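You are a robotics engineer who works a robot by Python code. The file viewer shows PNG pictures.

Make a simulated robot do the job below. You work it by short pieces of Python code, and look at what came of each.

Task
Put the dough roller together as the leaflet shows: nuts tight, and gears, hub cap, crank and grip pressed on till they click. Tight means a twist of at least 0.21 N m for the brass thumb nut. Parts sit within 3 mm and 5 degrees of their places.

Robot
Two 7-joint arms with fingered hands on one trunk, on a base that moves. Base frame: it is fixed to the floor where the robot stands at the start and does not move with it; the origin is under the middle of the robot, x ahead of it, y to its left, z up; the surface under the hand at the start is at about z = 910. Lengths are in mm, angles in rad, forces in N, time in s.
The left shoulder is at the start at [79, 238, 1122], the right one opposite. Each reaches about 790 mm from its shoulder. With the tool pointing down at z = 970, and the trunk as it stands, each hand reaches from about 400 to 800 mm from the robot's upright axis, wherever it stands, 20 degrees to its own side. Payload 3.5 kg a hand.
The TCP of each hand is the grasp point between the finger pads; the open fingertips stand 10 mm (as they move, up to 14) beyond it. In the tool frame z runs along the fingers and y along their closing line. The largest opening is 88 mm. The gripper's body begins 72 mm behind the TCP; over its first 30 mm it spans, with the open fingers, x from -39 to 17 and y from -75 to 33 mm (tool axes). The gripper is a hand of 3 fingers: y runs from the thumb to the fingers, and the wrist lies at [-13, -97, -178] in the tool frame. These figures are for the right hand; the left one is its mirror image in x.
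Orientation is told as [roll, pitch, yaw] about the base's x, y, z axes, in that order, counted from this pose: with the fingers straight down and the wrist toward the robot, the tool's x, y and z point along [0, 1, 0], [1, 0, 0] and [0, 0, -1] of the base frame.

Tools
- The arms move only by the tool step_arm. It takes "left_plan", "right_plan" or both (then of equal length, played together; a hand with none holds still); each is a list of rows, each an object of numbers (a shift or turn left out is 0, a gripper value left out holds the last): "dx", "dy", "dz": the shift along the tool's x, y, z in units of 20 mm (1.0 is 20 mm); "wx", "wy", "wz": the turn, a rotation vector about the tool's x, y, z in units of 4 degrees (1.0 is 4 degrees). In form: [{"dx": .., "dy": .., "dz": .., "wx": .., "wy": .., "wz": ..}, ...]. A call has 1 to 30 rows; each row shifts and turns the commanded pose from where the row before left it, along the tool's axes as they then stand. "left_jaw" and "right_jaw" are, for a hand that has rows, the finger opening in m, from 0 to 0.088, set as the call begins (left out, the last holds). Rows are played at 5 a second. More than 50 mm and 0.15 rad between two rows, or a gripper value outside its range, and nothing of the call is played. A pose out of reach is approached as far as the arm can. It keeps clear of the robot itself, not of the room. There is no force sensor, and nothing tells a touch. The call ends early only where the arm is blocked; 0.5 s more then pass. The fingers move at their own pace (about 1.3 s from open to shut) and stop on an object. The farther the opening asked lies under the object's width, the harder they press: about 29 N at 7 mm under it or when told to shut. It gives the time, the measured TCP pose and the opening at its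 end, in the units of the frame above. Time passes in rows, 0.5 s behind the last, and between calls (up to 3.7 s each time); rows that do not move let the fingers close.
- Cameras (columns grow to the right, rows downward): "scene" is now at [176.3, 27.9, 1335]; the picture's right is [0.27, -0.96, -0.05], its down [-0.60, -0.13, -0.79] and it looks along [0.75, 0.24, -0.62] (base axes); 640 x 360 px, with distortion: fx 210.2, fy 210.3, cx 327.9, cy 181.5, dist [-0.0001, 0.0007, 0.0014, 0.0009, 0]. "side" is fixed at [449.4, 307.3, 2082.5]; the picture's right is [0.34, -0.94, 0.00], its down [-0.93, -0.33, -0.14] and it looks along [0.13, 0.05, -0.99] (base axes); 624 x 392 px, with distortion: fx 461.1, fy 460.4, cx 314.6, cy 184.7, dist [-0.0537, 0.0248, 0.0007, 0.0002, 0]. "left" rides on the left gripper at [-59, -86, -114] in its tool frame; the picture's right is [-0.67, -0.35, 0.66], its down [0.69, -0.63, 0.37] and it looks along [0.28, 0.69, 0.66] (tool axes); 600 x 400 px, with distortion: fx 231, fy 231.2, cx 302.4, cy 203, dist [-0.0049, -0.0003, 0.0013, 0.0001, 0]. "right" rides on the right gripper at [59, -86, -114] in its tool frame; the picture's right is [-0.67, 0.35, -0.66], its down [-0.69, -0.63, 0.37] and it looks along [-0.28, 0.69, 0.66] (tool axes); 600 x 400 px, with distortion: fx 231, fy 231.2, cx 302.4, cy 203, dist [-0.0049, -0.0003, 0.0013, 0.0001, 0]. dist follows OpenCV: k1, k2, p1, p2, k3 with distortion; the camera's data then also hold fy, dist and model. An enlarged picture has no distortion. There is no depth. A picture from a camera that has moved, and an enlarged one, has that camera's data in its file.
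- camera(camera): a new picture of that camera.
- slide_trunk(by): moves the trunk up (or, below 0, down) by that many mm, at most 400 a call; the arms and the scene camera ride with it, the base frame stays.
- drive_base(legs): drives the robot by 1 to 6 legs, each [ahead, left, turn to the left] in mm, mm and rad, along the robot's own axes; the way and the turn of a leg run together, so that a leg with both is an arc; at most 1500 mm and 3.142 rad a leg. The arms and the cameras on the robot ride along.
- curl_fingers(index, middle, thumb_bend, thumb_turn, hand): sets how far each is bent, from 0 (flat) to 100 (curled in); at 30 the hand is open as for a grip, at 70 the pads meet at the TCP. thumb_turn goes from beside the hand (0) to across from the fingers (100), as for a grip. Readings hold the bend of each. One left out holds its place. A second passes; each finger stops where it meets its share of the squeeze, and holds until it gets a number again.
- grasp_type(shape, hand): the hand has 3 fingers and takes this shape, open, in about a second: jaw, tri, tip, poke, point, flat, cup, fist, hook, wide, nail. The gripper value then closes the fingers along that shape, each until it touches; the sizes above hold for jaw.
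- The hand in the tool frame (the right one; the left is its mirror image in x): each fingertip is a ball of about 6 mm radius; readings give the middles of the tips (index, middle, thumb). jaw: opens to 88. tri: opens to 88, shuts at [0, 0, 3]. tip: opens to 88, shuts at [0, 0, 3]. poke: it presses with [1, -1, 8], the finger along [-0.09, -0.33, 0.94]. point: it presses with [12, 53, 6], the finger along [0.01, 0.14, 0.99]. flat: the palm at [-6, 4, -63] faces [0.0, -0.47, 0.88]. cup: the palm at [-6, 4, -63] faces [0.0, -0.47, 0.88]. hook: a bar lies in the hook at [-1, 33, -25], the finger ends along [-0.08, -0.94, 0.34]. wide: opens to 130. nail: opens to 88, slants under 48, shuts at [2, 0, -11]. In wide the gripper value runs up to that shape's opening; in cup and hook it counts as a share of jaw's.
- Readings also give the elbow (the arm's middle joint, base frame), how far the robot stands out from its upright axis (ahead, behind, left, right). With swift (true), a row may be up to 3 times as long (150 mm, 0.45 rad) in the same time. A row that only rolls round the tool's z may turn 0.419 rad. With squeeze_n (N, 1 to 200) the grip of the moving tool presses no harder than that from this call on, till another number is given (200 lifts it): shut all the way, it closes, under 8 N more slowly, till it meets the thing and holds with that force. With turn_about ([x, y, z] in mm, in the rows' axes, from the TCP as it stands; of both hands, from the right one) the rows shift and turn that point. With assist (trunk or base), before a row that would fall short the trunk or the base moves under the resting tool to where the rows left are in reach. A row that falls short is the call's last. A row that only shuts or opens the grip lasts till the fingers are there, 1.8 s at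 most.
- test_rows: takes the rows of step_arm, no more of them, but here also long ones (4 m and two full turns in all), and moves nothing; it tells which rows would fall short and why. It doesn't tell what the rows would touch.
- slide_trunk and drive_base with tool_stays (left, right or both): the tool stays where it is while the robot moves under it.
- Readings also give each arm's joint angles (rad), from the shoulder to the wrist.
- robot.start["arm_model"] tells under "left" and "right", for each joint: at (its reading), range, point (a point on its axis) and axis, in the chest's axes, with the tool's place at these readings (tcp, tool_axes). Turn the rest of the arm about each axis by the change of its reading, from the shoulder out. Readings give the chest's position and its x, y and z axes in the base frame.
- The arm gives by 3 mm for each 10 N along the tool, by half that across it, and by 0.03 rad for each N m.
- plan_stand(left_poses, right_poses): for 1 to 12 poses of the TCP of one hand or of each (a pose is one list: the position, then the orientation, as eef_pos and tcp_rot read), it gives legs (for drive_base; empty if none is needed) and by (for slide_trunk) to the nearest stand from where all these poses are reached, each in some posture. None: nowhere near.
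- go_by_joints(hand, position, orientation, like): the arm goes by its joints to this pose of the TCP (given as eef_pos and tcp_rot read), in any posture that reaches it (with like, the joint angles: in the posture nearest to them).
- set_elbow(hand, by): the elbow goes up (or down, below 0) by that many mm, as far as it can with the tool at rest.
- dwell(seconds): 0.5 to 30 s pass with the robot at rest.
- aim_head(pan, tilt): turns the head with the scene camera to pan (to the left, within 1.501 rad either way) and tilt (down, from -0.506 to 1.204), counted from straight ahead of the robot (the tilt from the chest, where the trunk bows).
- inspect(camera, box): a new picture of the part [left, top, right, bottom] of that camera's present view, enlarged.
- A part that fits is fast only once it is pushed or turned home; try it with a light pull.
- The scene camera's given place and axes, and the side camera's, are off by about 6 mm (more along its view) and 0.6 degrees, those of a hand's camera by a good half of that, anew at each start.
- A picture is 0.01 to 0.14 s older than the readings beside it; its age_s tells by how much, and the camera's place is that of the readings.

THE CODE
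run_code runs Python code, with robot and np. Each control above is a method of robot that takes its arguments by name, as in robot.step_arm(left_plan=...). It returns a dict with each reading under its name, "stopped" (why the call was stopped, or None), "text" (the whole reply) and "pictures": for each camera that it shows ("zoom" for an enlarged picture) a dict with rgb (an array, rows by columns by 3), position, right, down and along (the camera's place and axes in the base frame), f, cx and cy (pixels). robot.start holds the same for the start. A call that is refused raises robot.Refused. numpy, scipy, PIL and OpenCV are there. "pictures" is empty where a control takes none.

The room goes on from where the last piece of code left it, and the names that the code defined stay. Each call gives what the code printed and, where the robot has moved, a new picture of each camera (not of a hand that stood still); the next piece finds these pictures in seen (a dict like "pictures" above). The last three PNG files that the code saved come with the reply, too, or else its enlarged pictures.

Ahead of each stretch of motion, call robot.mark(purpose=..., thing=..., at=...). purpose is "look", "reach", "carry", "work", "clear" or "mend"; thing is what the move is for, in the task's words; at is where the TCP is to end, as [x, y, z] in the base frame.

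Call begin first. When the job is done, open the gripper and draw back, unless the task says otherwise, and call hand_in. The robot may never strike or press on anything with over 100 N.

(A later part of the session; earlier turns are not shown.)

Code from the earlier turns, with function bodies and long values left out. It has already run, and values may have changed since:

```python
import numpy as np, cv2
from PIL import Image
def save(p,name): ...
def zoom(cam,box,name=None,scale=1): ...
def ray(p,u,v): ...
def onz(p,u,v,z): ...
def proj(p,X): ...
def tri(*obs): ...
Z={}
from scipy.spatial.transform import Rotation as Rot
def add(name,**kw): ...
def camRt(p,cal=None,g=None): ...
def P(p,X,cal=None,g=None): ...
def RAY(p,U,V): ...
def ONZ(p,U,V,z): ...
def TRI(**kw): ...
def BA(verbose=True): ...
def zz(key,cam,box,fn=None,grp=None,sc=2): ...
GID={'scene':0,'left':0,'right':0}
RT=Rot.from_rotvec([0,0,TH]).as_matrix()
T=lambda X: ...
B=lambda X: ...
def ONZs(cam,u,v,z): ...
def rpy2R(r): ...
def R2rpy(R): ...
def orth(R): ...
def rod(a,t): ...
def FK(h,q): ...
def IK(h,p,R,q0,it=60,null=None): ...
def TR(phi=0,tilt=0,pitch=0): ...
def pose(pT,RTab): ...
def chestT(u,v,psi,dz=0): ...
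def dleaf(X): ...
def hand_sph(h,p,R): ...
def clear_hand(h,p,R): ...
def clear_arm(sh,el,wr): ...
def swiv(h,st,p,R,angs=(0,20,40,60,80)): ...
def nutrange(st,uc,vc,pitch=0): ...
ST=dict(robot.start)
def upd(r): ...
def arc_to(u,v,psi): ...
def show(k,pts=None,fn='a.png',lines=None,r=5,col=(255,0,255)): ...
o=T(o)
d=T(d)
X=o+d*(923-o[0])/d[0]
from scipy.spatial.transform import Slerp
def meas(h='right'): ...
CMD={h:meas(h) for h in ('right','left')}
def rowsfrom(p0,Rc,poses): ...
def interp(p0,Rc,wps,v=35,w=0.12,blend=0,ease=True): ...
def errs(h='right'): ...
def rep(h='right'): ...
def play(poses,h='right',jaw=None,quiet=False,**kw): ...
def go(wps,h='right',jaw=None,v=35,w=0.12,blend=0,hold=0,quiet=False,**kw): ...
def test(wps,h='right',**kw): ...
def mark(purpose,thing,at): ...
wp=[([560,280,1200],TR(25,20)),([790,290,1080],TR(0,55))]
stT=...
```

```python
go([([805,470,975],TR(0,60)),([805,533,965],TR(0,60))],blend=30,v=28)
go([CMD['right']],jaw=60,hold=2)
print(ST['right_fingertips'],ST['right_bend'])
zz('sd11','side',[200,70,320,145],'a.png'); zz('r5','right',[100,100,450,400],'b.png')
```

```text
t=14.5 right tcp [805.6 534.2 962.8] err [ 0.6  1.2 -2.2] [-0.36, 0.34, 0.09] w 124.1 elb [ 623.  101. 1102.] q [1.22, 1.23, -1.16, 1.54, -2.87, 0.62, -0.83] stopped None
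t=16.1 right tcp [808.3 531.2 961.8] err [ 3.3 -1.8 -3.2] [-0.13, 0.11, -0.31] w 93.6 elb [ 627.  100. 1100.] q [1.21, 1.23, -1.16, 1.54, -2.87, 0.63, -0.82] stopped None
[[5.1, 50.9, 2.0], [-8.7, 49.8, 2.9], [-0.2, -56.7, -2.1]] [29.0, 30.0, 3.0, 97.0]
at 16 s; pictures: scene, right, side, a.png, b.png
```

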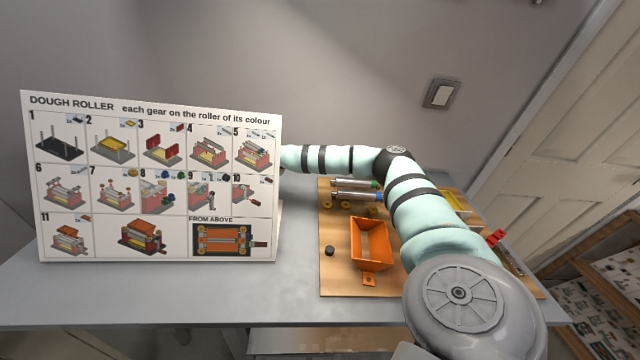

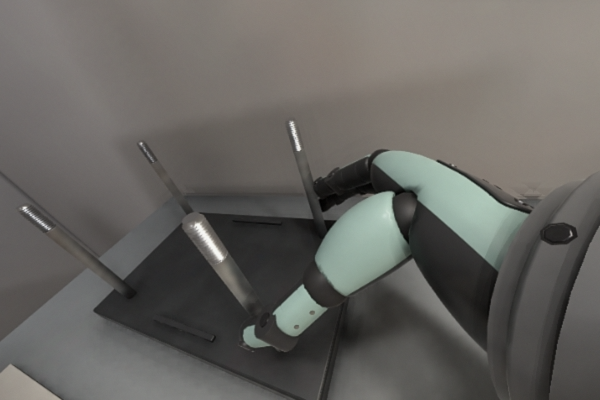

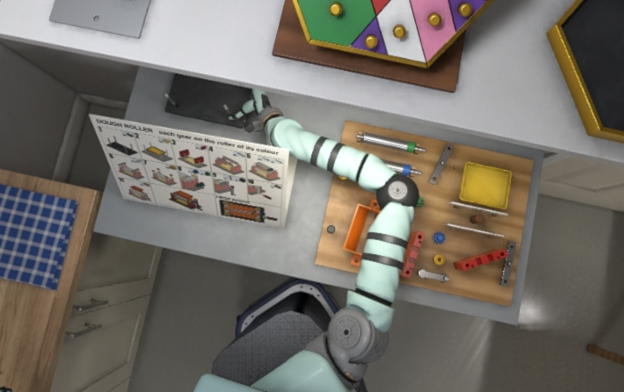

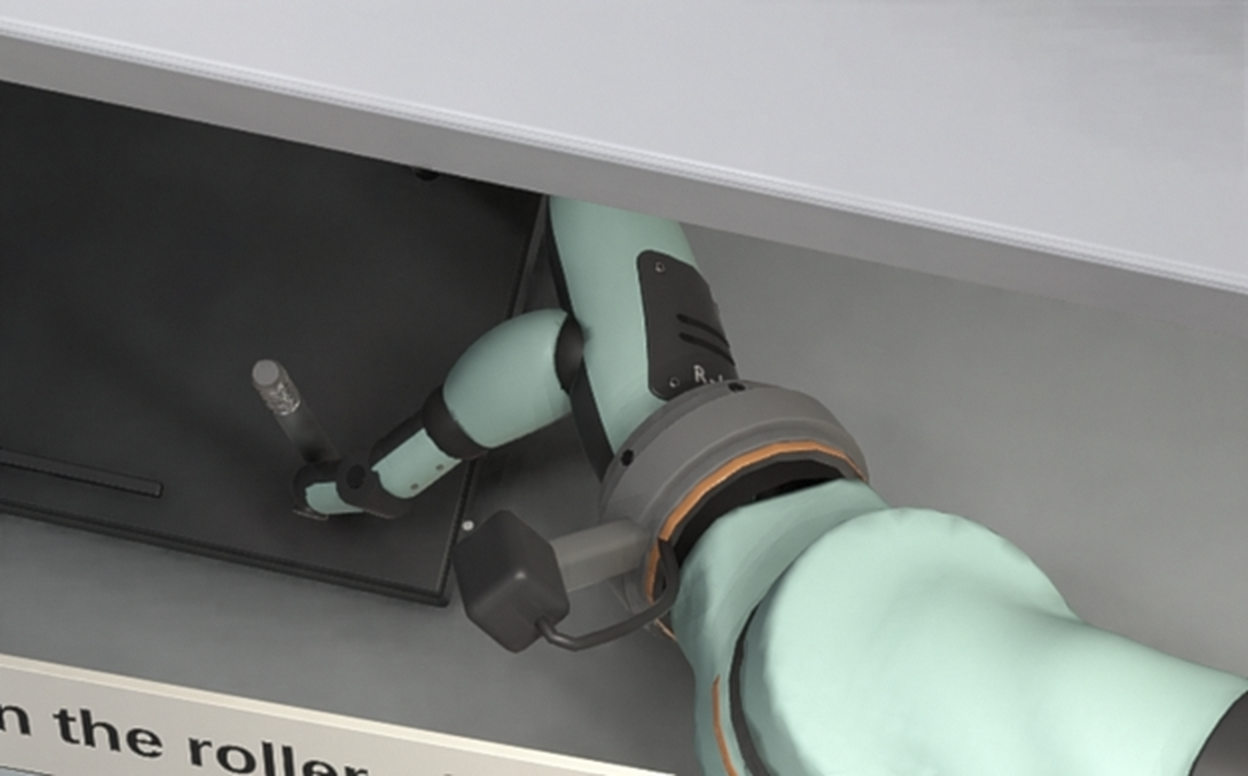

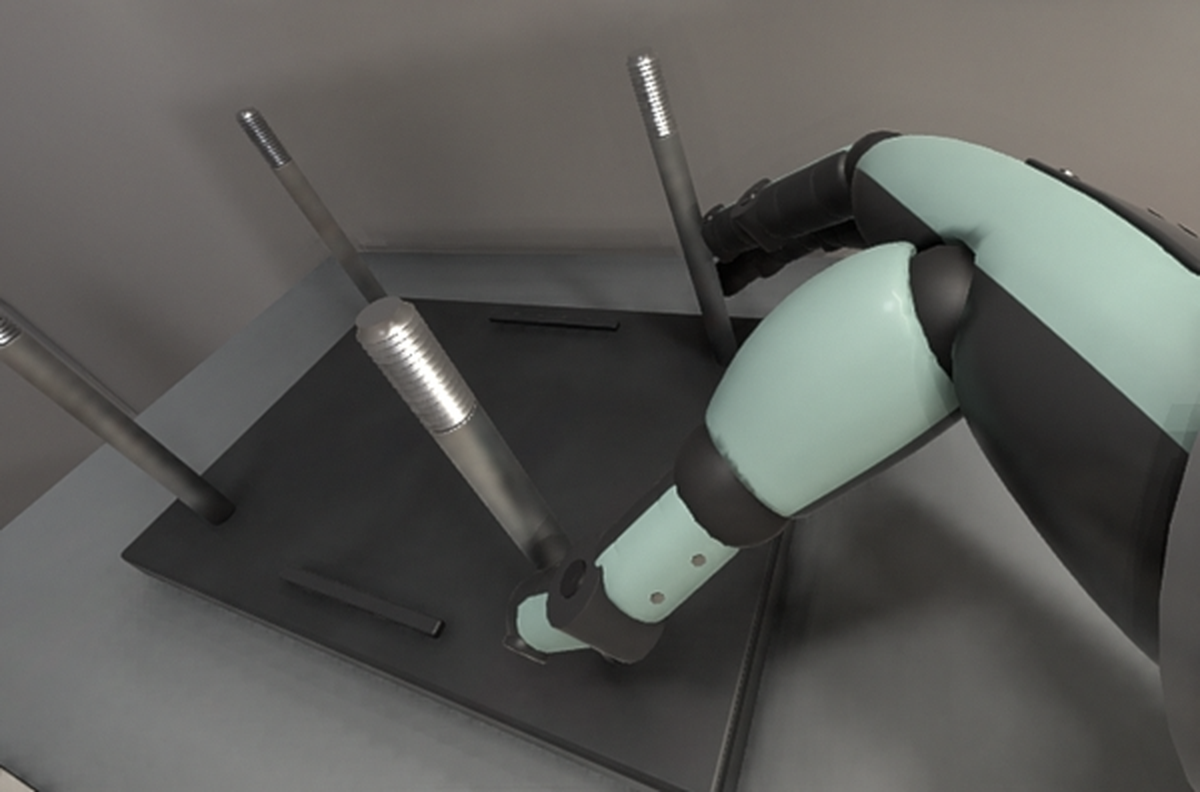

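```python
mark('carry','base',[808,283,965])
go([([805,521,965],TR(0,60))],v=4)
print(ST['right_fingertips'],ST['right_bend'])
zz('sd12','side',[200,70,320,145],'a.png'); zz('r6','right',[100,100,450,400],'b.png')
```

```text
t=17.4 right tcp [806.1 519.5 963.5] err [ 1.1 -1.5 -1.5] [-0.13, 0.23, -0.31] w 87.5 elb [ 621.   88. 1097.] q [1.16, 1.25, -1.1, 1.58, -2.87, 0.63, -0.85] stopped None
[[5.8, 45.8, 3.1], [-8.8, 43.3, 3.6], [-0.1, -51.7, 0.0]] [33.0, 36.0, 38.0, 97.0]
at 18 s; pictures: scene, right, side, a.png, b.png
```

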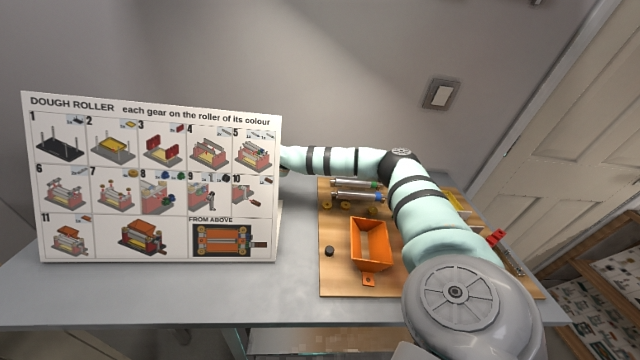

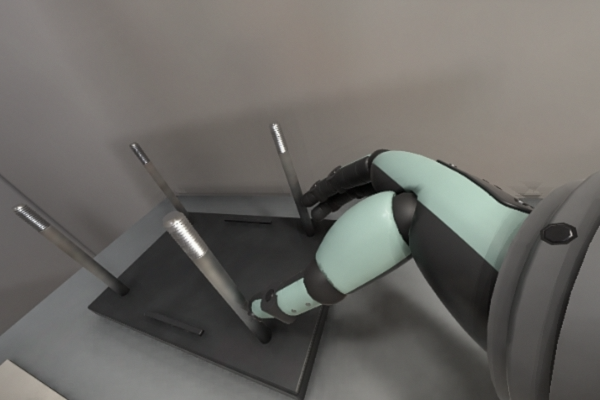

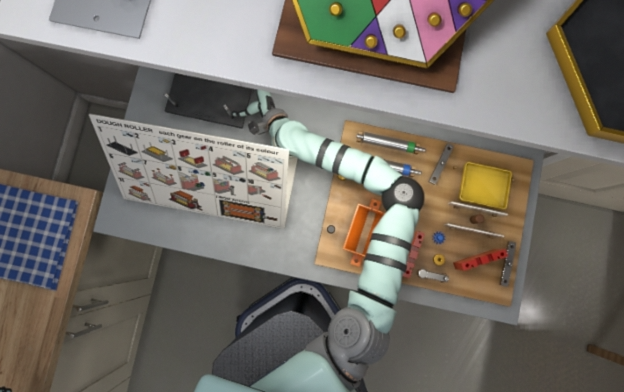

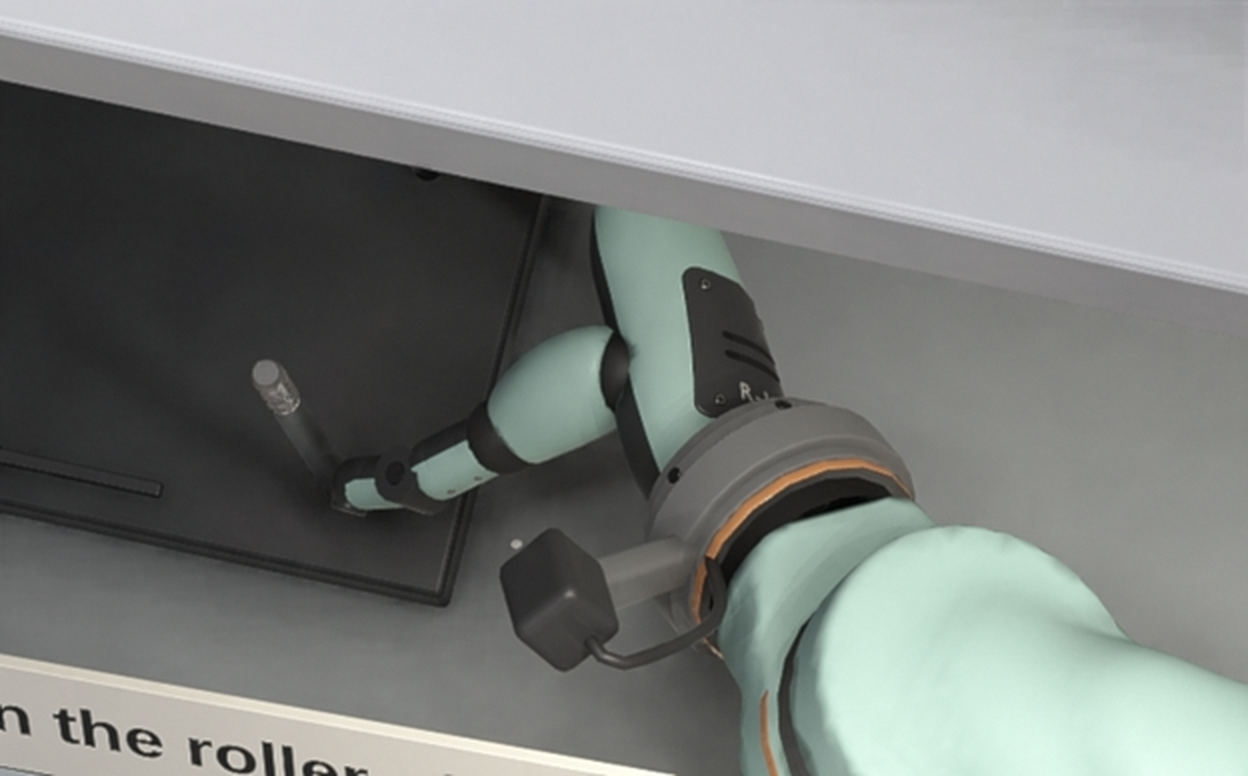

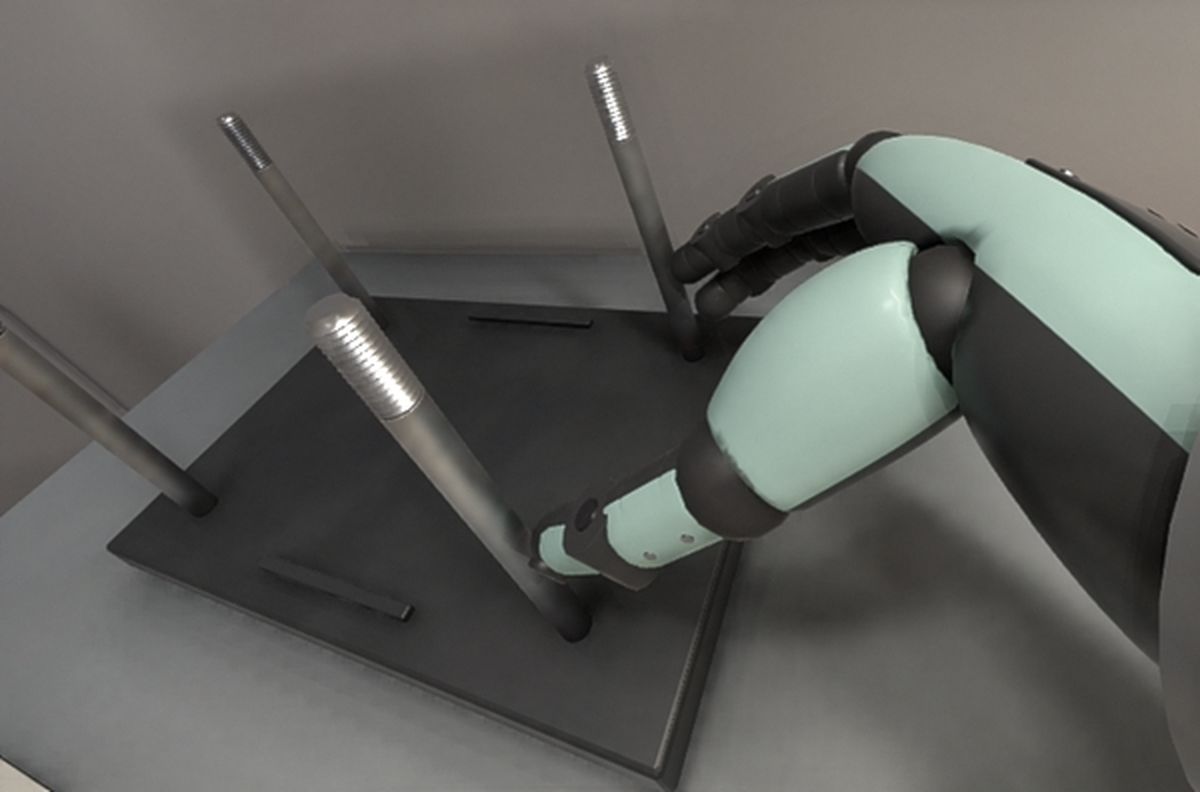

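```python
mark('mend','base',[849,537,960])
go([([812,503,968],TR(0,60))],v=12,quiet=True)
go([([849,503,968],TR(0,60)),([849,503,968],TR(0,60)),([849,537,960],TR(0,60))],v=10,jaw=40,blend=6)
go([CMD['right']],jaw=0,hold=1)
print(ST['right_fingertips'],ST['right_bend'])
zz('r7','right',[100,100,450,400],'b.png')
```

```text
t=21.1 right tcp [850.4 538.1 958.9] err [ 1.4  1.1 -1.1] [-0.24, 0.17, 0.21] w 39.5 elb [ 624.  122. 1096.] q [1.25, 1.16, -1.18, 1.3, -2.66, 0.46, -0.97] stopped None
t=23.2 right tcp [848.2 541.5 958.6] err [-0.8  4.5 -1.4] [-0.24, 0.29, 0.32] w 0.1 elb [ 626.  125. 1097.] q [1.25, 1.15, -1.18, 1.31, -2.66, 0.46, -0.97] stopped None
[[4.9, 1.7, 3.7], [-6.6, 1.0, 2.5], [0.3, -2.4, 0.8]] [71.0, 71.0, 71.0, 100.0]
at 23 s; pictures: scene, right, side, b.png
```

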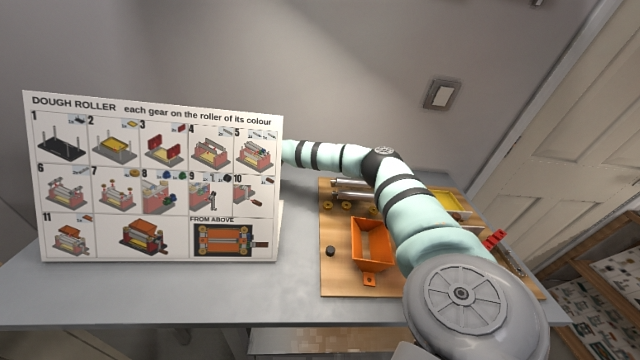

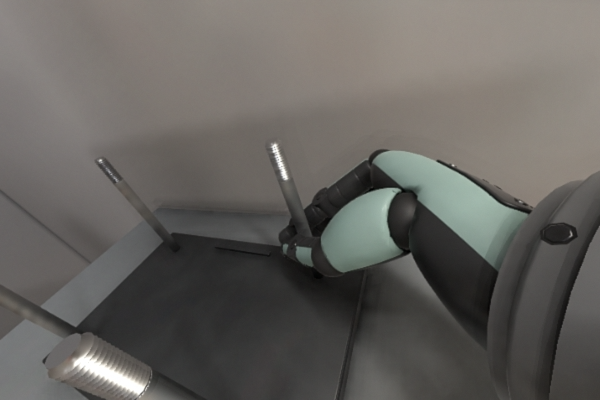

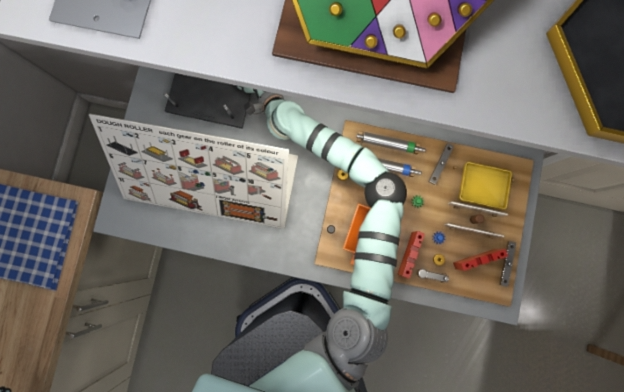

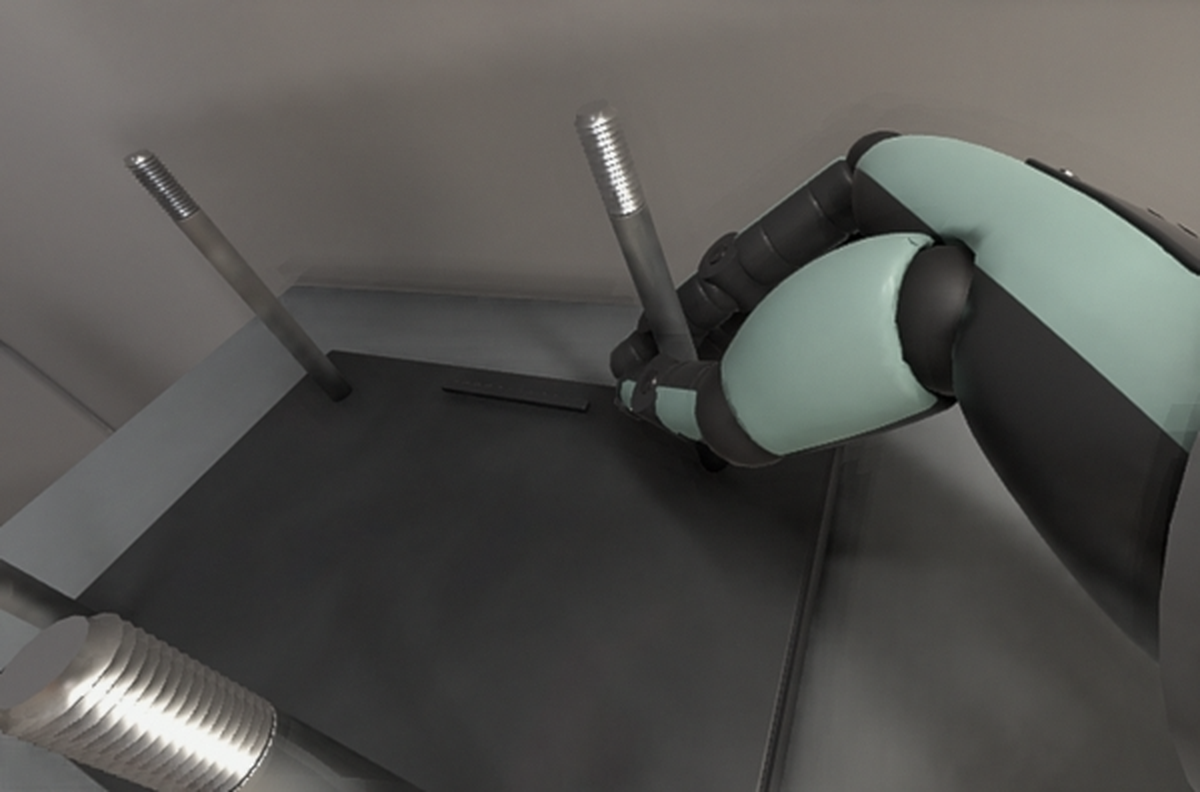

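```python
zz('sd13','side',[200,70,320,145])
mark('carry','base',[849,525,960])
go([([849,525,960],TR(0,60))],v=3)
print(ST['right_fingertips'],ST['right_bend'])
zz('sd14','side',[200,70,320,145],'a.png'); zz('r8','right',[100,100,450,400],'b.png')
a=np.concatenate([Z[k]['rgb'][170:330,40:280] for k in ('sd11','sd13','sd14')],1); Image.fromarray(a).resize((1440,320)).save('c.png')
```

```text
t=24.6 right tcp [845.2 534.2 958.9] err [-3.8  9.2 -1.1] [-0.01, 0.23, 0.61] w 0.1 elb [ 627.  115. 1092.] q [1.23, 1.18, -1.16, 1.34, -2.68, 0.46, -0.96] stopped None
[[4.1, 1.4, 1.4], [-8.8, 0.7, 3.8], [-1.9, -1.3, 0.5]] [72.0, 71.0, 71.0, 100.0]
at 25 s; pictures: scene, right, side, a.png, b.png, c.png
```

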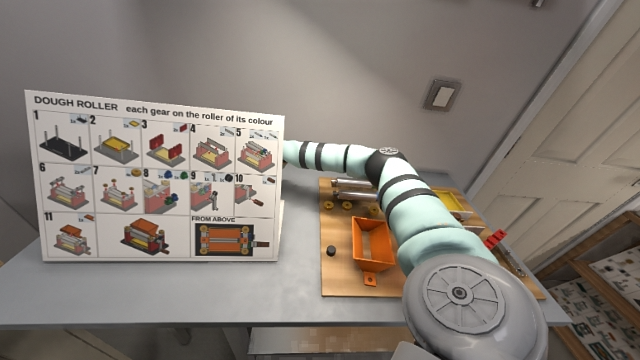

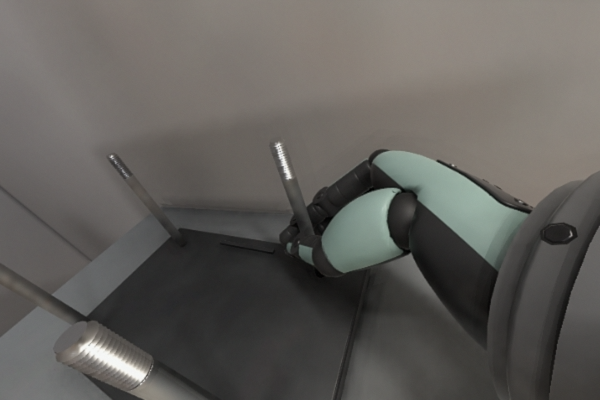

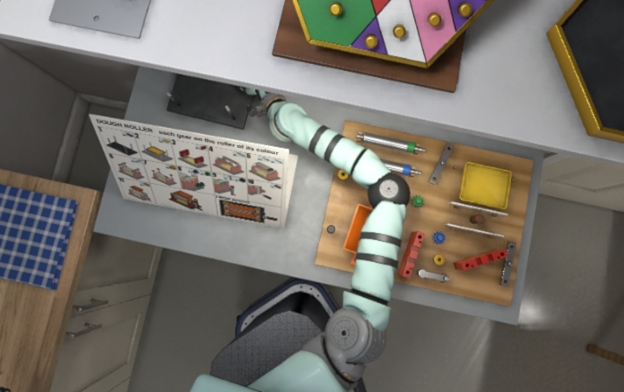

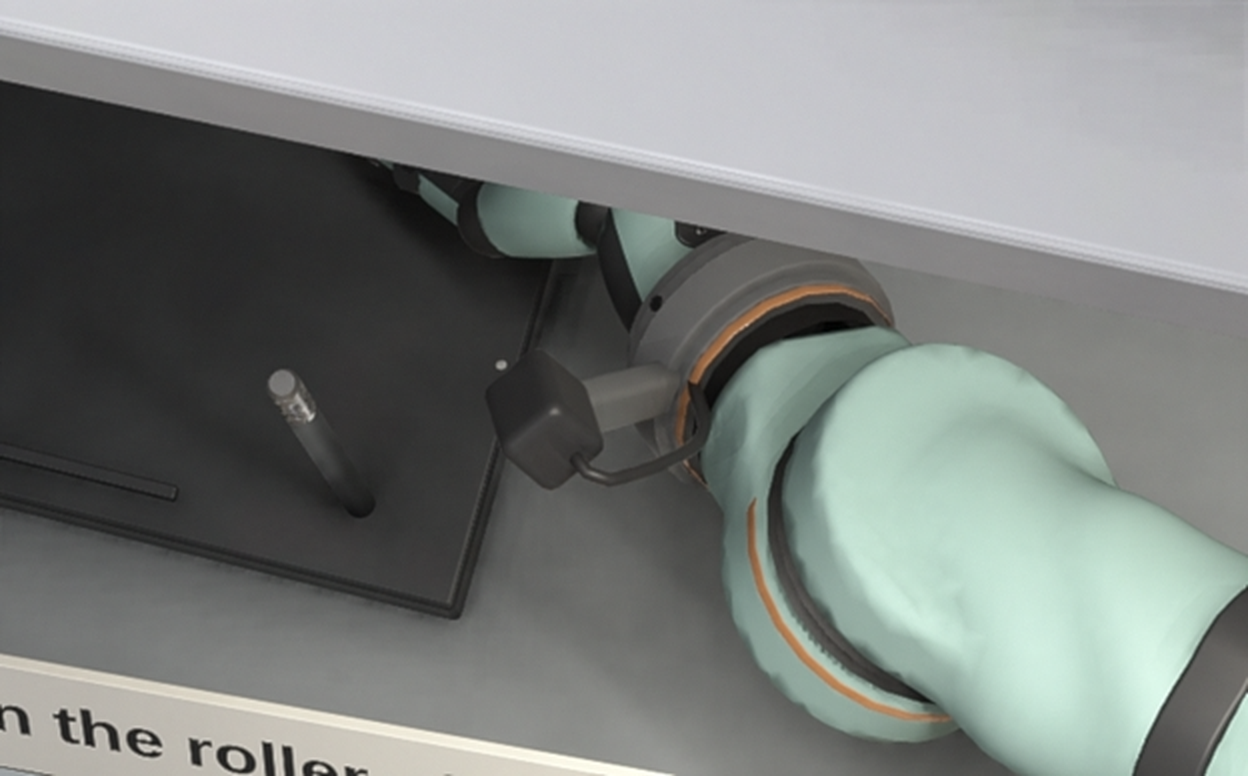

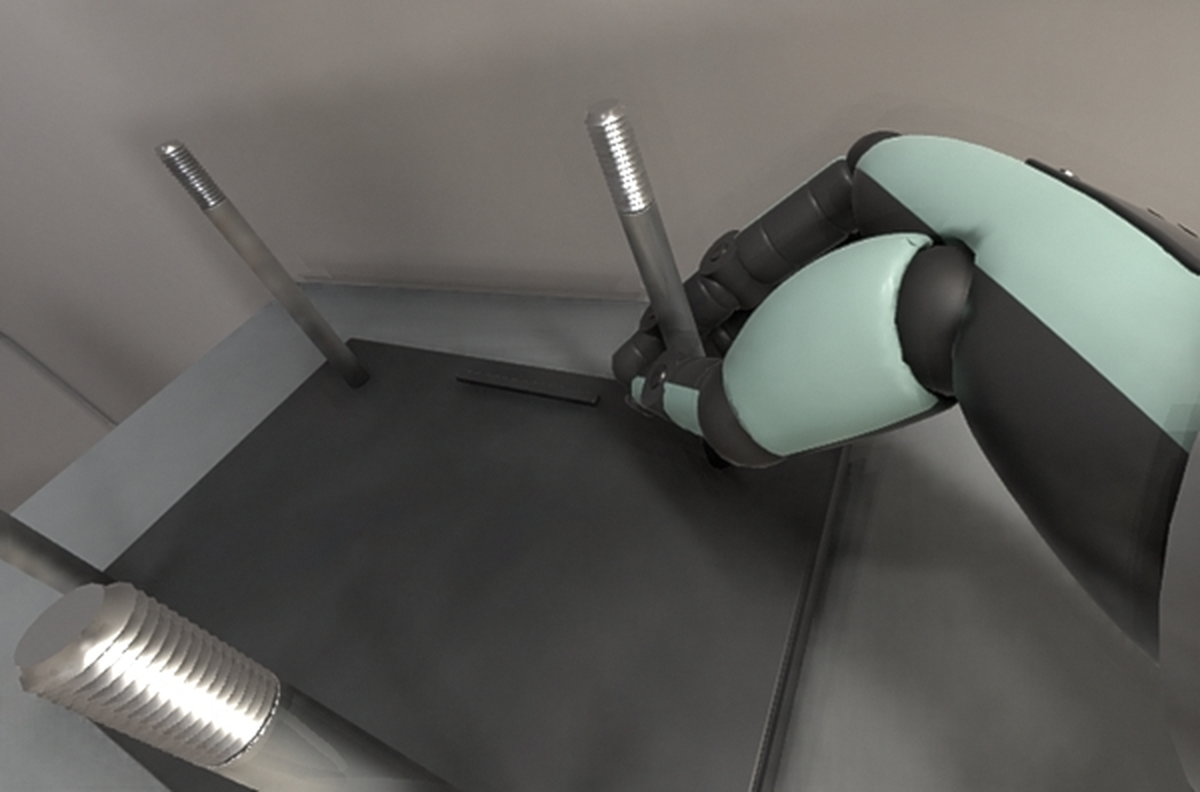

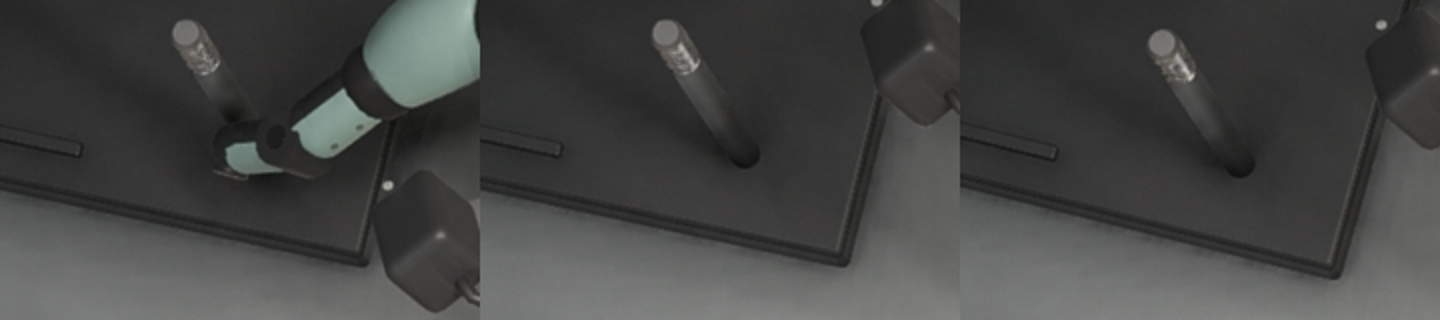

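```python
zz('sd15','side',[155,65,275,140],'a.png')
print(errs())
```

```text
(array([-3.8,  9.2, -1.1]), array([-0. ,  0.2,  0.6]))
at 25 s; pictures: a.png
```

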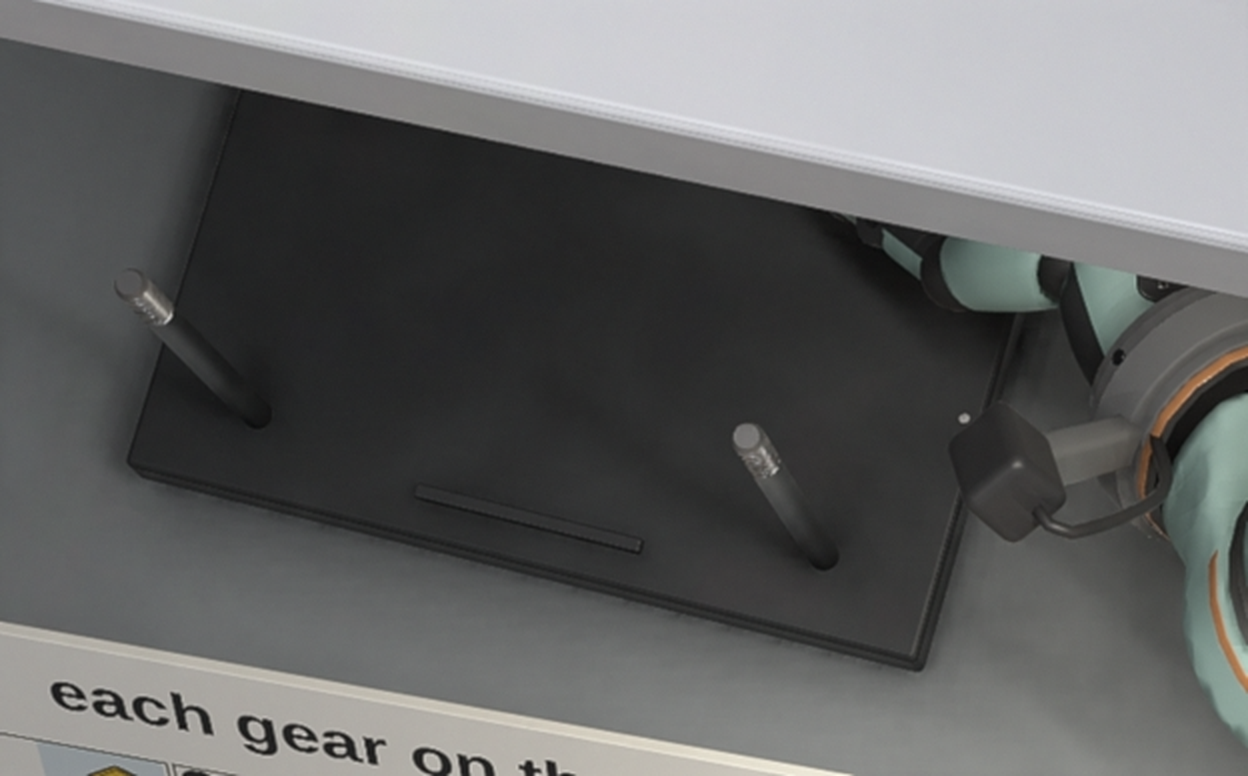

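```python
def basepose(k,L,Rr,z=1027):
    a=T(ONZ(k,*L,z));b=T(ONZ(k,*Rr,z)); yaw=np.degrees(np.arctan2(-(a-b)[0],(a-b)[1])); return a,b,round(yaw,2),round(np.linalg.norm(a-b),1)
print(basepose('sd5',(126,315),(794,458)));print(basepose('sd15',(130,283),(748,437)))
from scipy.optimize import minimize
def simdrag(c,yaw,stud,path,mu=1.0,h=48,W=30,lift=0,step=2.):
    c=np.array(c,float);yaw=np.radians(yaw);cor=np.array([[64,104],[64,-104],[-64,104],[-64,-104.]]);out=[];F=np.zeros(2)
    for tgt in path:
        while True:
            Rm=np.array([[np.cos(yaw),-np.sin(yaw)],[np.sin(yaw),np.cos(yaw)]]);r=Rm@stud;C=cor@Rm.T
            d=np.array(tgt)-(c+r);L=np.linalg.norm(d)
            if L<0.5:break
            d=d/L*min(step,L)
            for _ in range(6):
                cop=(F*h-lift*r)/(W-lift); cl=Rm.T@cop
                N=np.clip((W-lift)/4*(1+cor[:,0]*cl[0]/64**2+cor[:,1]*cl[1]/104**2),0,None)
                ws=np.linspace(-.04,.04,801)[:,None]; rel=C-r
                V=d[None,None]+ws[:,:,None]*np.stack([-rel[:,1],rel[:,0]],1)[None]
                sp=np.sqrt((V**2).sum(2)+1e-3); i=np.argmin(sp@N); w=ws[i,0]
                F=0.5*F+0.5*mu*((V[i]/sp[i][:,None])*N[:,None]).sum(0)
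            p=c+r+d; yaw+=w; Rm=np.array([[np.cos(yaw),-np.sin(yaw)],[np.sin(yaw),np.cos(yaw)]]); c=p-Rm@stud
        C=c+cor@Rm.T
        out.append((c.round(0).tolist(),round(np.degrees(yaw),1),'u',C[:,0].min().round(),C[:,0].max().round(),'vmin',C[:,1].min().round(),F.round(0).tolist()))
    return out
for lift,h in ((0,48),(0,25),(8,48),(12,30)):
    print(lift,h)
    for o in simdrag([805,605],0,np.array([44,-75.]),[(846,523),(846,500),(846,470),(846,420),(846,350)],lift=lift,h=h): print('  ',o)
```

```text
(array([ 760.8,  679.4, 1027. ]), array([ 760.2,  529.4, 1027. ]), np.float64(-0.25), np.float64(150.0))
(array([ 764.6,  674.9, 1027. ]), array([ 758.9,  525.1, 1027. ]), np.float64(-2.18), np.float64(149.9))
0 48
   ([804.0, 599.0], np.float64(-1.8), 'u', np.float64(737.0), np.float64(872.0), 'vmin', np.float64(493.0), [-8.0, -24.0])
   ([811.0, 579.0], np.float64(-6.4), 'u', np.float64(735.0), np.float64(886.0), 'vmin', np.float64(469.0), [3.0, -28.0])
   ([818.0, 552.0], np.float64(-11.7), 'u', np.float64(734.0), np.float64(902.0), 'vmin', np.float64(438.0), [2.0, -29.0])
   ([828.0, 505.0], np.float64(-18.3), 'u', np.float64(734.0), np.float64(921.0), 'vmin', np.float64(386.0), [2.0, -30.0])
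   ([836.0, 436.0], np.float64(-23.8), 'u', np.float64(735.0), np.float64(937.0), 'vmin', np.float64(315.0), [1.0, -30.0])
0 25
   ([804.0, 599.0], np.float64(-1.6), 'u', np.float64(737.0), np.float64(871.0), 'vmin', np.float64(493.0), [-6.0, -25.0])
   ([809.0, 579.0], np.float64(-5.1), 'u', np.float64(736.0), np.float64(882.0), 'vmin', np.float64(469.0), [4.0, -29.0])
   ([814.0, 551.0], np.float64(-9.1), 'u', np.float64(735.0), np.float64(894.0), 'vmin', np.float64(438.0), [3.0, -29.0])
   ([822.0, 504.0], np.float64(-14.6), 'u', np.float64(734.0), np.float64(911.0), 'vmin', np.float64(387.0), [3.0, -29.0])
   ([831.0, 436.0], np.float64(-20.1), 'u', np.float64(735.0), np.float64(926.0), 'vmin', np.float64(316.0), [2.0, -30.0])
8 48
   ([804.0, 599.0], np.float64(-1.7), 'u', np.float64(737.0), np.float64(871.0), 'vmin', np.float64(493.0), [-3.0, -18.0])
   ([810.0, 579.0], np.float64(-5.6), 'u', np.float64(736.0), np.float64(883.0), 'vmin', np.float64(469.0), [4.0, -21.0])
   ([816.0, 552.0], np.float64(-10.0), 'u', np.float64(735.0), np.float64(897.0), 'vmin', np.float64(438.0), [3.0, -21.0])
   ([824.0, 504.0], np.float64(-15.8), 'u', np.float64(734.0), np.float64(914.0), 'vmin', np.float64(387.0), [2.0, -22.0])
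   ([832.0, 436.0], np.float64(-21.4), 'u', np.float64(735.0), np.float64(930.0), 'vmin', np.float64(316.0), [2.0, -22.0])
12 30
   ([804.0, 599.0], np.float64(-1.7), 'u', np.float64(737.0), np.float64(871.0), 'vmin', np.float64(493.0), [0.0, -15.0])
   ([809.0, 579.0], np.float64(-5.0), 'u', np.float64(736.0), np.float64(882.0), 'vmin', np.float64(469.0), [4.0, -17.0])
   ([814.0, 551.0], np.float64(-8.8), 'u', np.float64(735.0), np.float64(893.0), 'vmin', np.float64(438.0), [4.0, -17.0])
   ([822.0, 503.0], np.float64(-14.1), 'u', np.float64(734.0), np.float64(909.0), 'vmin', np.float64(387.0), [3.0, -17.0])
   ([829.0, 435.0], np.float64(-19.5), 'u', np.float64(735.0), np.float64(924.0), 'vmin', np.float64(316.0), [2.0, -18.0])
at 25 s; pictures: none, as the robot has not moved
```

```python
for v1 in (450,435,420):
    o=simdrag([805,605],0,np.array([44,-75.]),[(846,523),(846,v1)])[-1]; print(v1,o)
    c,yw=np.array(o[0]),o[1]; Rm=Rot.from_euler('z',yw,degrees=True).as_matrix()[:2,:2]; s=c+Rm@[-44,-75]; print('  front stud',s)
    for ue in (760,765,770):
        print('    ',ue,simdrag(c,yw,np.array([-44,-75.]),[(ue,283)],h=35)[-1])
```

```text
450 ([822.0, 534.0], np.float64(-14.7), 'u', np.float64(734.0), np.float64(911.0), 'vmin', np.float64(417.0), [2.0, -29.0])
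  front stud [760.4 472.6]
     760 ([781.0, 367.0], np.float64(16.2), 'u', np.float64(691.0), np.float64(872.0), 'vmin', np.float64(250.0), [-2.0, -30.0])
     765 ([785.0, 368.0], np.float64(17.0), 'u', np.float64(694.0), np.float64(877.0), 'vmin', np.float64(249.0), [-2.0, -30.0])
     770 ([789.0, 368.0], np.float64(17.8), 'u', np.float64(696.0), np.float64(882.0), 'vmin', np.float64(249.0), [-1.0, -30.0])
435 ([825.0, 519.0], np.float64(-16.6), 'u', np.float64(734.0), np.float64(916.0), 'vmin', np.float64(401.0), [2.0, -29.0])
  front stud [761.4 459.7]
     760 ([785.0, 366.0], np.float64(13.7), 'u', np.float64(698.0), np.float64(872.0), 'vmin', np.float64(250.0), [-3.0, -29.0])
     765 ([789.0, 367.0], np.float64(14.5), 'u', np.float64(701.0), np.float64(877.0), 'vmin', np.float64(250.0), [-2.0, -29.0])
     770 ([793.0, 367.0], np.float64(15.2), 'u', np.float64(704.0), np.float64(882.0), 'vmin', np.float64(250.0), [-1.0, -29.0])
420 ([828.0, 505.0], np.float64(-18.3), 'u', np.float64(734.0), np.float64(921.0), 'vmin', np.float64(386.0), [2.0, -30.0])
  front stud [762.7 447.6]
     760 ([789.0, 365.0], np.float64(11.1), 'u', np.float64(706.0), np.float64(872.0), 'vmin', np.float64(251.0), [-3.0, -29.0])
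     765 ([793.0, 365.0], np.float64(11.9), 'u', np.float64(709.0), np.float64(877.0), 'vmin', np.float64(251.0), [-3.0, -29.0])
     770 ([797.0, 366.0], np.float64(12.6), 'u', np.float64(712.0), np.float64(882.0), 'vmin', np.float64(250.0), [-2.0, -29.0])
at 25 s; pictures: none, as the robot has not moved
```

```python
def corners(c,yw):
    Rm=Rot.from_euler('z',yw,degrees=True).as_matrix()[:2,:2]; return (np.array(c)+np.array([[-64,-104],[64,-104],[64,104],[-64,104.]])@Rm.T).round(0).tolist()
for path in ([(846,523),(838,440),(828,380),(822,340)],[(846,523),(836,440),(826,380),(820,360)],[(846,523),(840,440),(832,395)]):
    O=simdrag([805,605],0,np.array([44,-75.]),path)
    for o in O[1:]: print(o[:2],corners(*o[:2]))
    o=O[-1]; c,yw=np.array(o[0]),o[1]; Rm=Rot.from_euler('z',yw,degrees=True).as_matrix()[:2,:2]; s=c+Rm@[-44,-75]; print('  front stud',s)
    for ue in (748,758,768):
        o=simdrag(c,yw,np.array([-44,-75.]),[(ue,286)],h=38)[-1]; print('    ',ue,o[:2],corners(*o[:2]))
```

```text
([819.0, 525.0], np.float64(-18.0)) [[726.0, 446.0], [848.0, 406.0], [912.0, 604.0], [790.0, 644.0]]
([823.0, 467.0], np.float64(-26.9)) [[719.0, 403.0], [833.0, 345.0], [927.0, 531.0], [813.0, 589.0]]
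([822.0, 427.0], np.float64(-30.5)) [[714.0, 370.0], [824.0, 305.0], [930.0, 484.0], [820.0, 549.0]]
  front stud [746.  384.7]
     748 ([803.0, 354.0], np.float64(-8.5)) [[724.0, 261.0], [851.0, 242.0], [882.0, 447.0], [755.0, 466.0]]
     758 ([812.0, 354.0], np.float64(-7.8)) [[734.0, 260.0], [861.0, 242.0], [890.0, 448.0], [763.0, 466.0]]
     768 ([821.0, 355.0], np.float64(-6.9)) [[745.0, 259.0], [872.0, 244.0], [897.0, 451.0], [770.0, 466.0]]
([818.0, 525.0], np.float64(-18.5)) [[724.0, 447.0], [846.0, 406.0], [912.0, 603.0], [790.0, 644.0]]
([821.0, 467.0], np.float64(-27.2)) [[717.0, 404.0], [830.0, 345.0], [925.0, 530.0], [812.0, 589.0]]
([820.0, 447.0], np.float64(-30.4)) [[712.0, 390.0], [823.0, 325.0], [928.0, 504.0], [817.0, 569.0]]
  front stud [744.1 404.6]
     748 ([797.0, 358.0], np.float64(-4.2)) [[726.0, 259.0], [853.0, 250.0], [868.0, 457.0], [741.0, 466.0]]
     758 ([807.0, 358.0], np.float64(-3.5)) [[737.0, 258.0], [865.0, 250.0], [877.0, 458.0], [749.0, 466.0]]
     768 ([815.0, 359.0], np.float64(-2.6)) [[746.0, 258.0], [874.0, 252.0], [884.0, 460.0], [756.0, 466.0]]
([821.0, 525.0], np.float64(-17.5)) [[729.0, 445.0], [851.0, 407.0], [913.0, 605.0], [791.0, 643.0]]
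([824.0, 482.0], np.float64(-24.9)) [[722.0, 415.0], [838.0, 361.0], [926.0, 549.0], [810.0, 603.0]]
  front stud [752.5 432.5]
     748 ([786.0, 364.0], np.float64(4.7)) [[731.0, 255.0], [858.0, 266.0], [841.0, 473.0], [714.0, 462.0]]
     758 ([794.0, 365.0], np.float64(5.7)) [[741.0, 255.0], [868.0, 268.0], [847.0, 475.0], [720.0, 462.0]]
     768 ([803.0, 366.0], np.float64(6.7)) [[752.0, 255.0], [879.0, 270.0], [854.0, 477.0], [727.0, 462.0]]
at 25 s; pictures: none, as the robot has not moved
```

```python
mark('carry','base',[847,455,961])
go([([847,455,961],TR(0,60))],v=12)
zz('sd16','side',[170,65,310,152],'a.png')
```

```text
t=26.5 right tcp [844.3 464.4 960.2] err [-2.7  9.4 -0.8] [-0.01, 0.23, 0.49] w 0.1 elb [ 615.   52. 1109.] q [1.08, 1.38, -1.09, 1.52, -2.7, 0.4, -0.89] stopped None
at 26 s; pictures: scene, right, side, a.png
```

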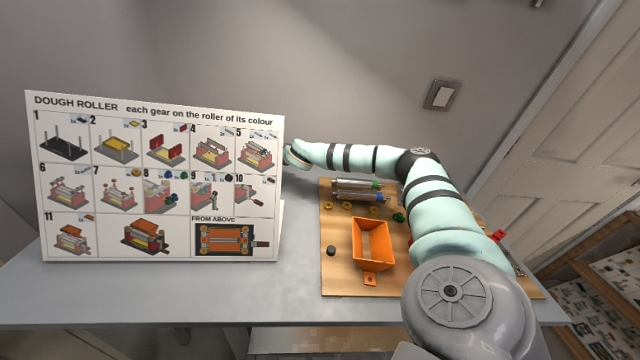

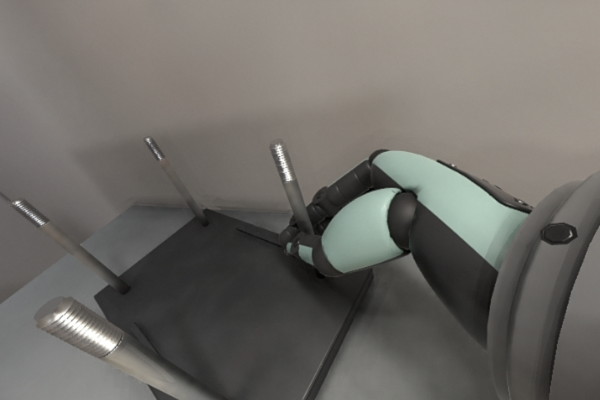

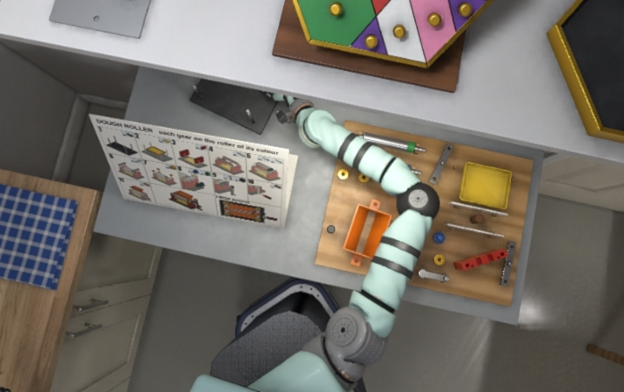

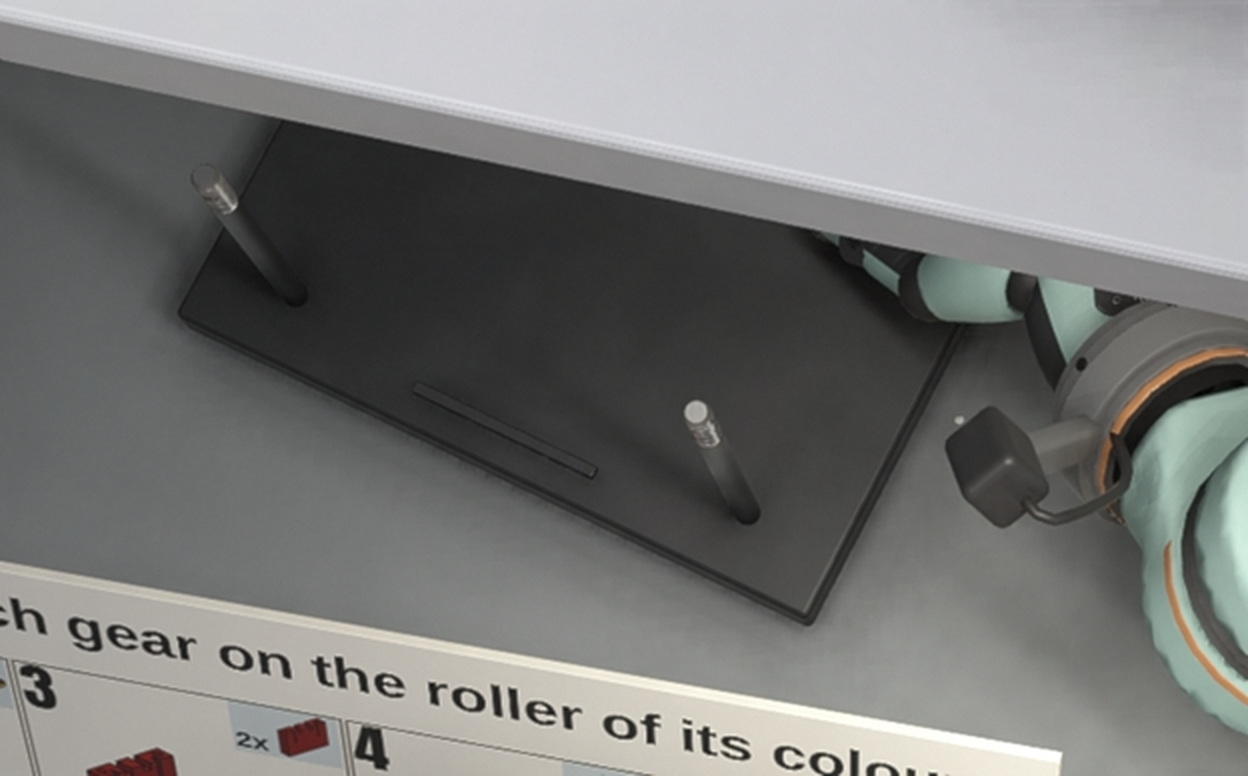

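```python
a,b,yw,L=basepose('sd16',(205,178),(696,412));print(a,b,yw,L)
Rm=Rot.from_euler('z',yw,degrees=True).as_matrix()[:2,:2]; c=b[:2]-Rm@[-44,-75]; print(c,corners(c,yw))
for v2 in (365,355,345):
    o=simdrag(c,yw,np.array([-44,-75.]),[(768,v2)],h=42)[-1]; c2,y2=np.array(o[0]),o[1]; R2=Rot.from_euler('z',y2,degrees=True).as_matrix()[:2,:2]
    o3=simdrag(c2,y2,np.array([44,-75.]),[(848,275)],h=42)[-1]
    print(v2,o[:2],corners(*o[:2]),c2+R2@[44,-75],o3[:2],corners(*o3[:2]))
mark('reach','base',[b[0]-1,b[1]+8,953])
go([([845,463,960],TR(0,60))],jaw=40,hold=2,quiet=True)
Rg=TR(10,60)
go([([843,425,965],TR(0,60)),([b[0]+8,b[1]-40,960],Rg),([b[0]-1,b[1]+8,953],Rg)],v=18,blend=12)
go([CMD['right']],jaw=0,hold=1)
```

```text
[ 795.4  618.7 1027. ] [ 759.9  474.  1027. ] -13.79 149.0
[820.5 536.4] [[734.0, 451.0], [858.0, 420.0], [907.0, 622.0], [783.0, 653.0]]
365 ([800.0, 446.0], np.float64(9.1)) [[753.0, 333.0], [880.0, 353.0], [847.0, 559.0], [720.0, 539.0]] [855.3 378.9] ([820.0, 358.0], np.float64(-11.7)) [[736.0, 269.0], [862.0, 243.0], [904.0, 447.0], [778.0, 473.0]]
355 ([797.0, 437.0], np.float64(10.7)) [[753.0, 323.0], [879.0, 347.0], [841.0, 551.0], [715.0, 527.0]] [854.2 371.5] ([817.0, 356.0], np.float64(-9.2)) [[737.0, 264.0], [864.0, 243.0], [897.0, 448.0], [770.0, 469.0]]
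345 ([795.0, 428.0], np.float64(12.3)) [[755.0, 313.0], [880.0, 340.0], [835.0, 543.0], [710.0, 516.0]] [854.  364.1] ([813.0, 355.0], np.float64(-6.5)) [[738.0, 259.0], [865.0, 244.0], [888.0, 451.0], [761.0, 466.0]]
t=30.3 right tcp [758.1 482.4 952.2] err [-0.7  0.4 -0.8] [-0.16, 0.2, 0.18] w 38.6 elb [ 611.   38. 1078.] q [0.88, 1.36, -0.84, 1.76, -2.71, 0.49, -1.05] stopped None
t=32.4 right tcp [758.2 485.9 950.2] err [-0.7  3.9 -2.8] [-0.24, 0.31, 0.29] w 0.2 elb [ 610.   36. 1083.] q [0.88, 1.36, -0.85, 1.76, -2.71, 0.49, -1.05] stopped None
at 32 s; pictures: scene, right, side
```

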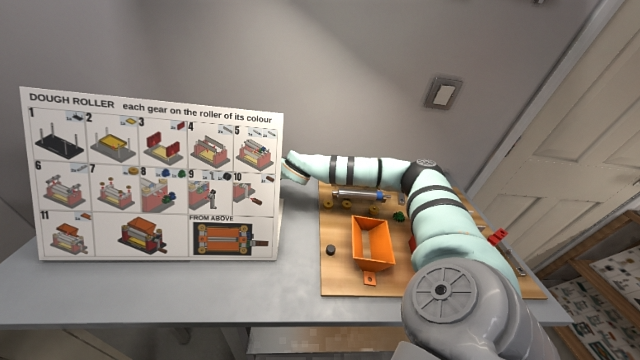

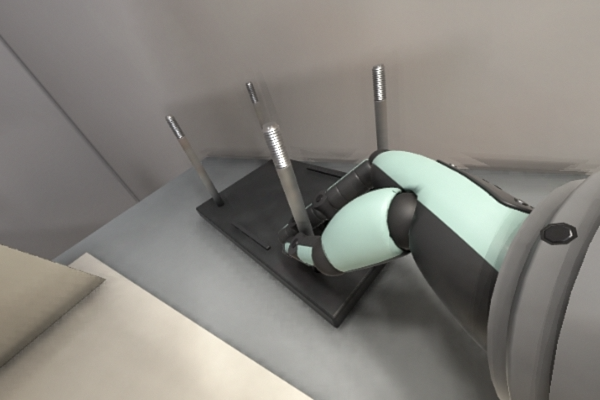

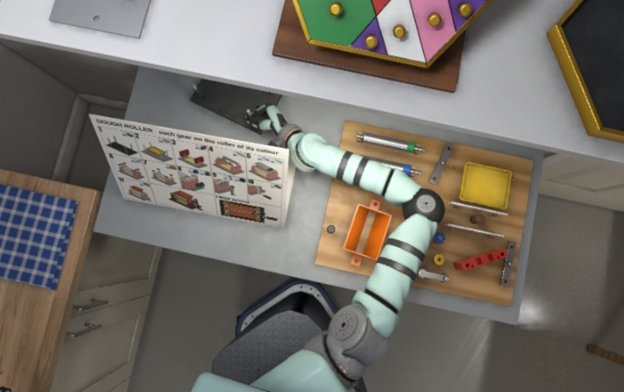

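```python
mark('carry','base',[773,343,953])
go([([773,343,953],TR(5,60))],v=14)
zz('sd17','side',[200,70,340,157],'a.png')
```

```text
t=35.1 right tcp [772.2 349.2 952.2] err [-0.8  6.2 -0.8] [-0.26, 0.21, 0.53] w 0.2 elb [ 554.  -72. 1100.] q [0.12, 1.55, -0.18, 1.91, -2.57, 0.34, -1.11] stopped None
at 35 s; pictures: scene, right, side, a.png
```

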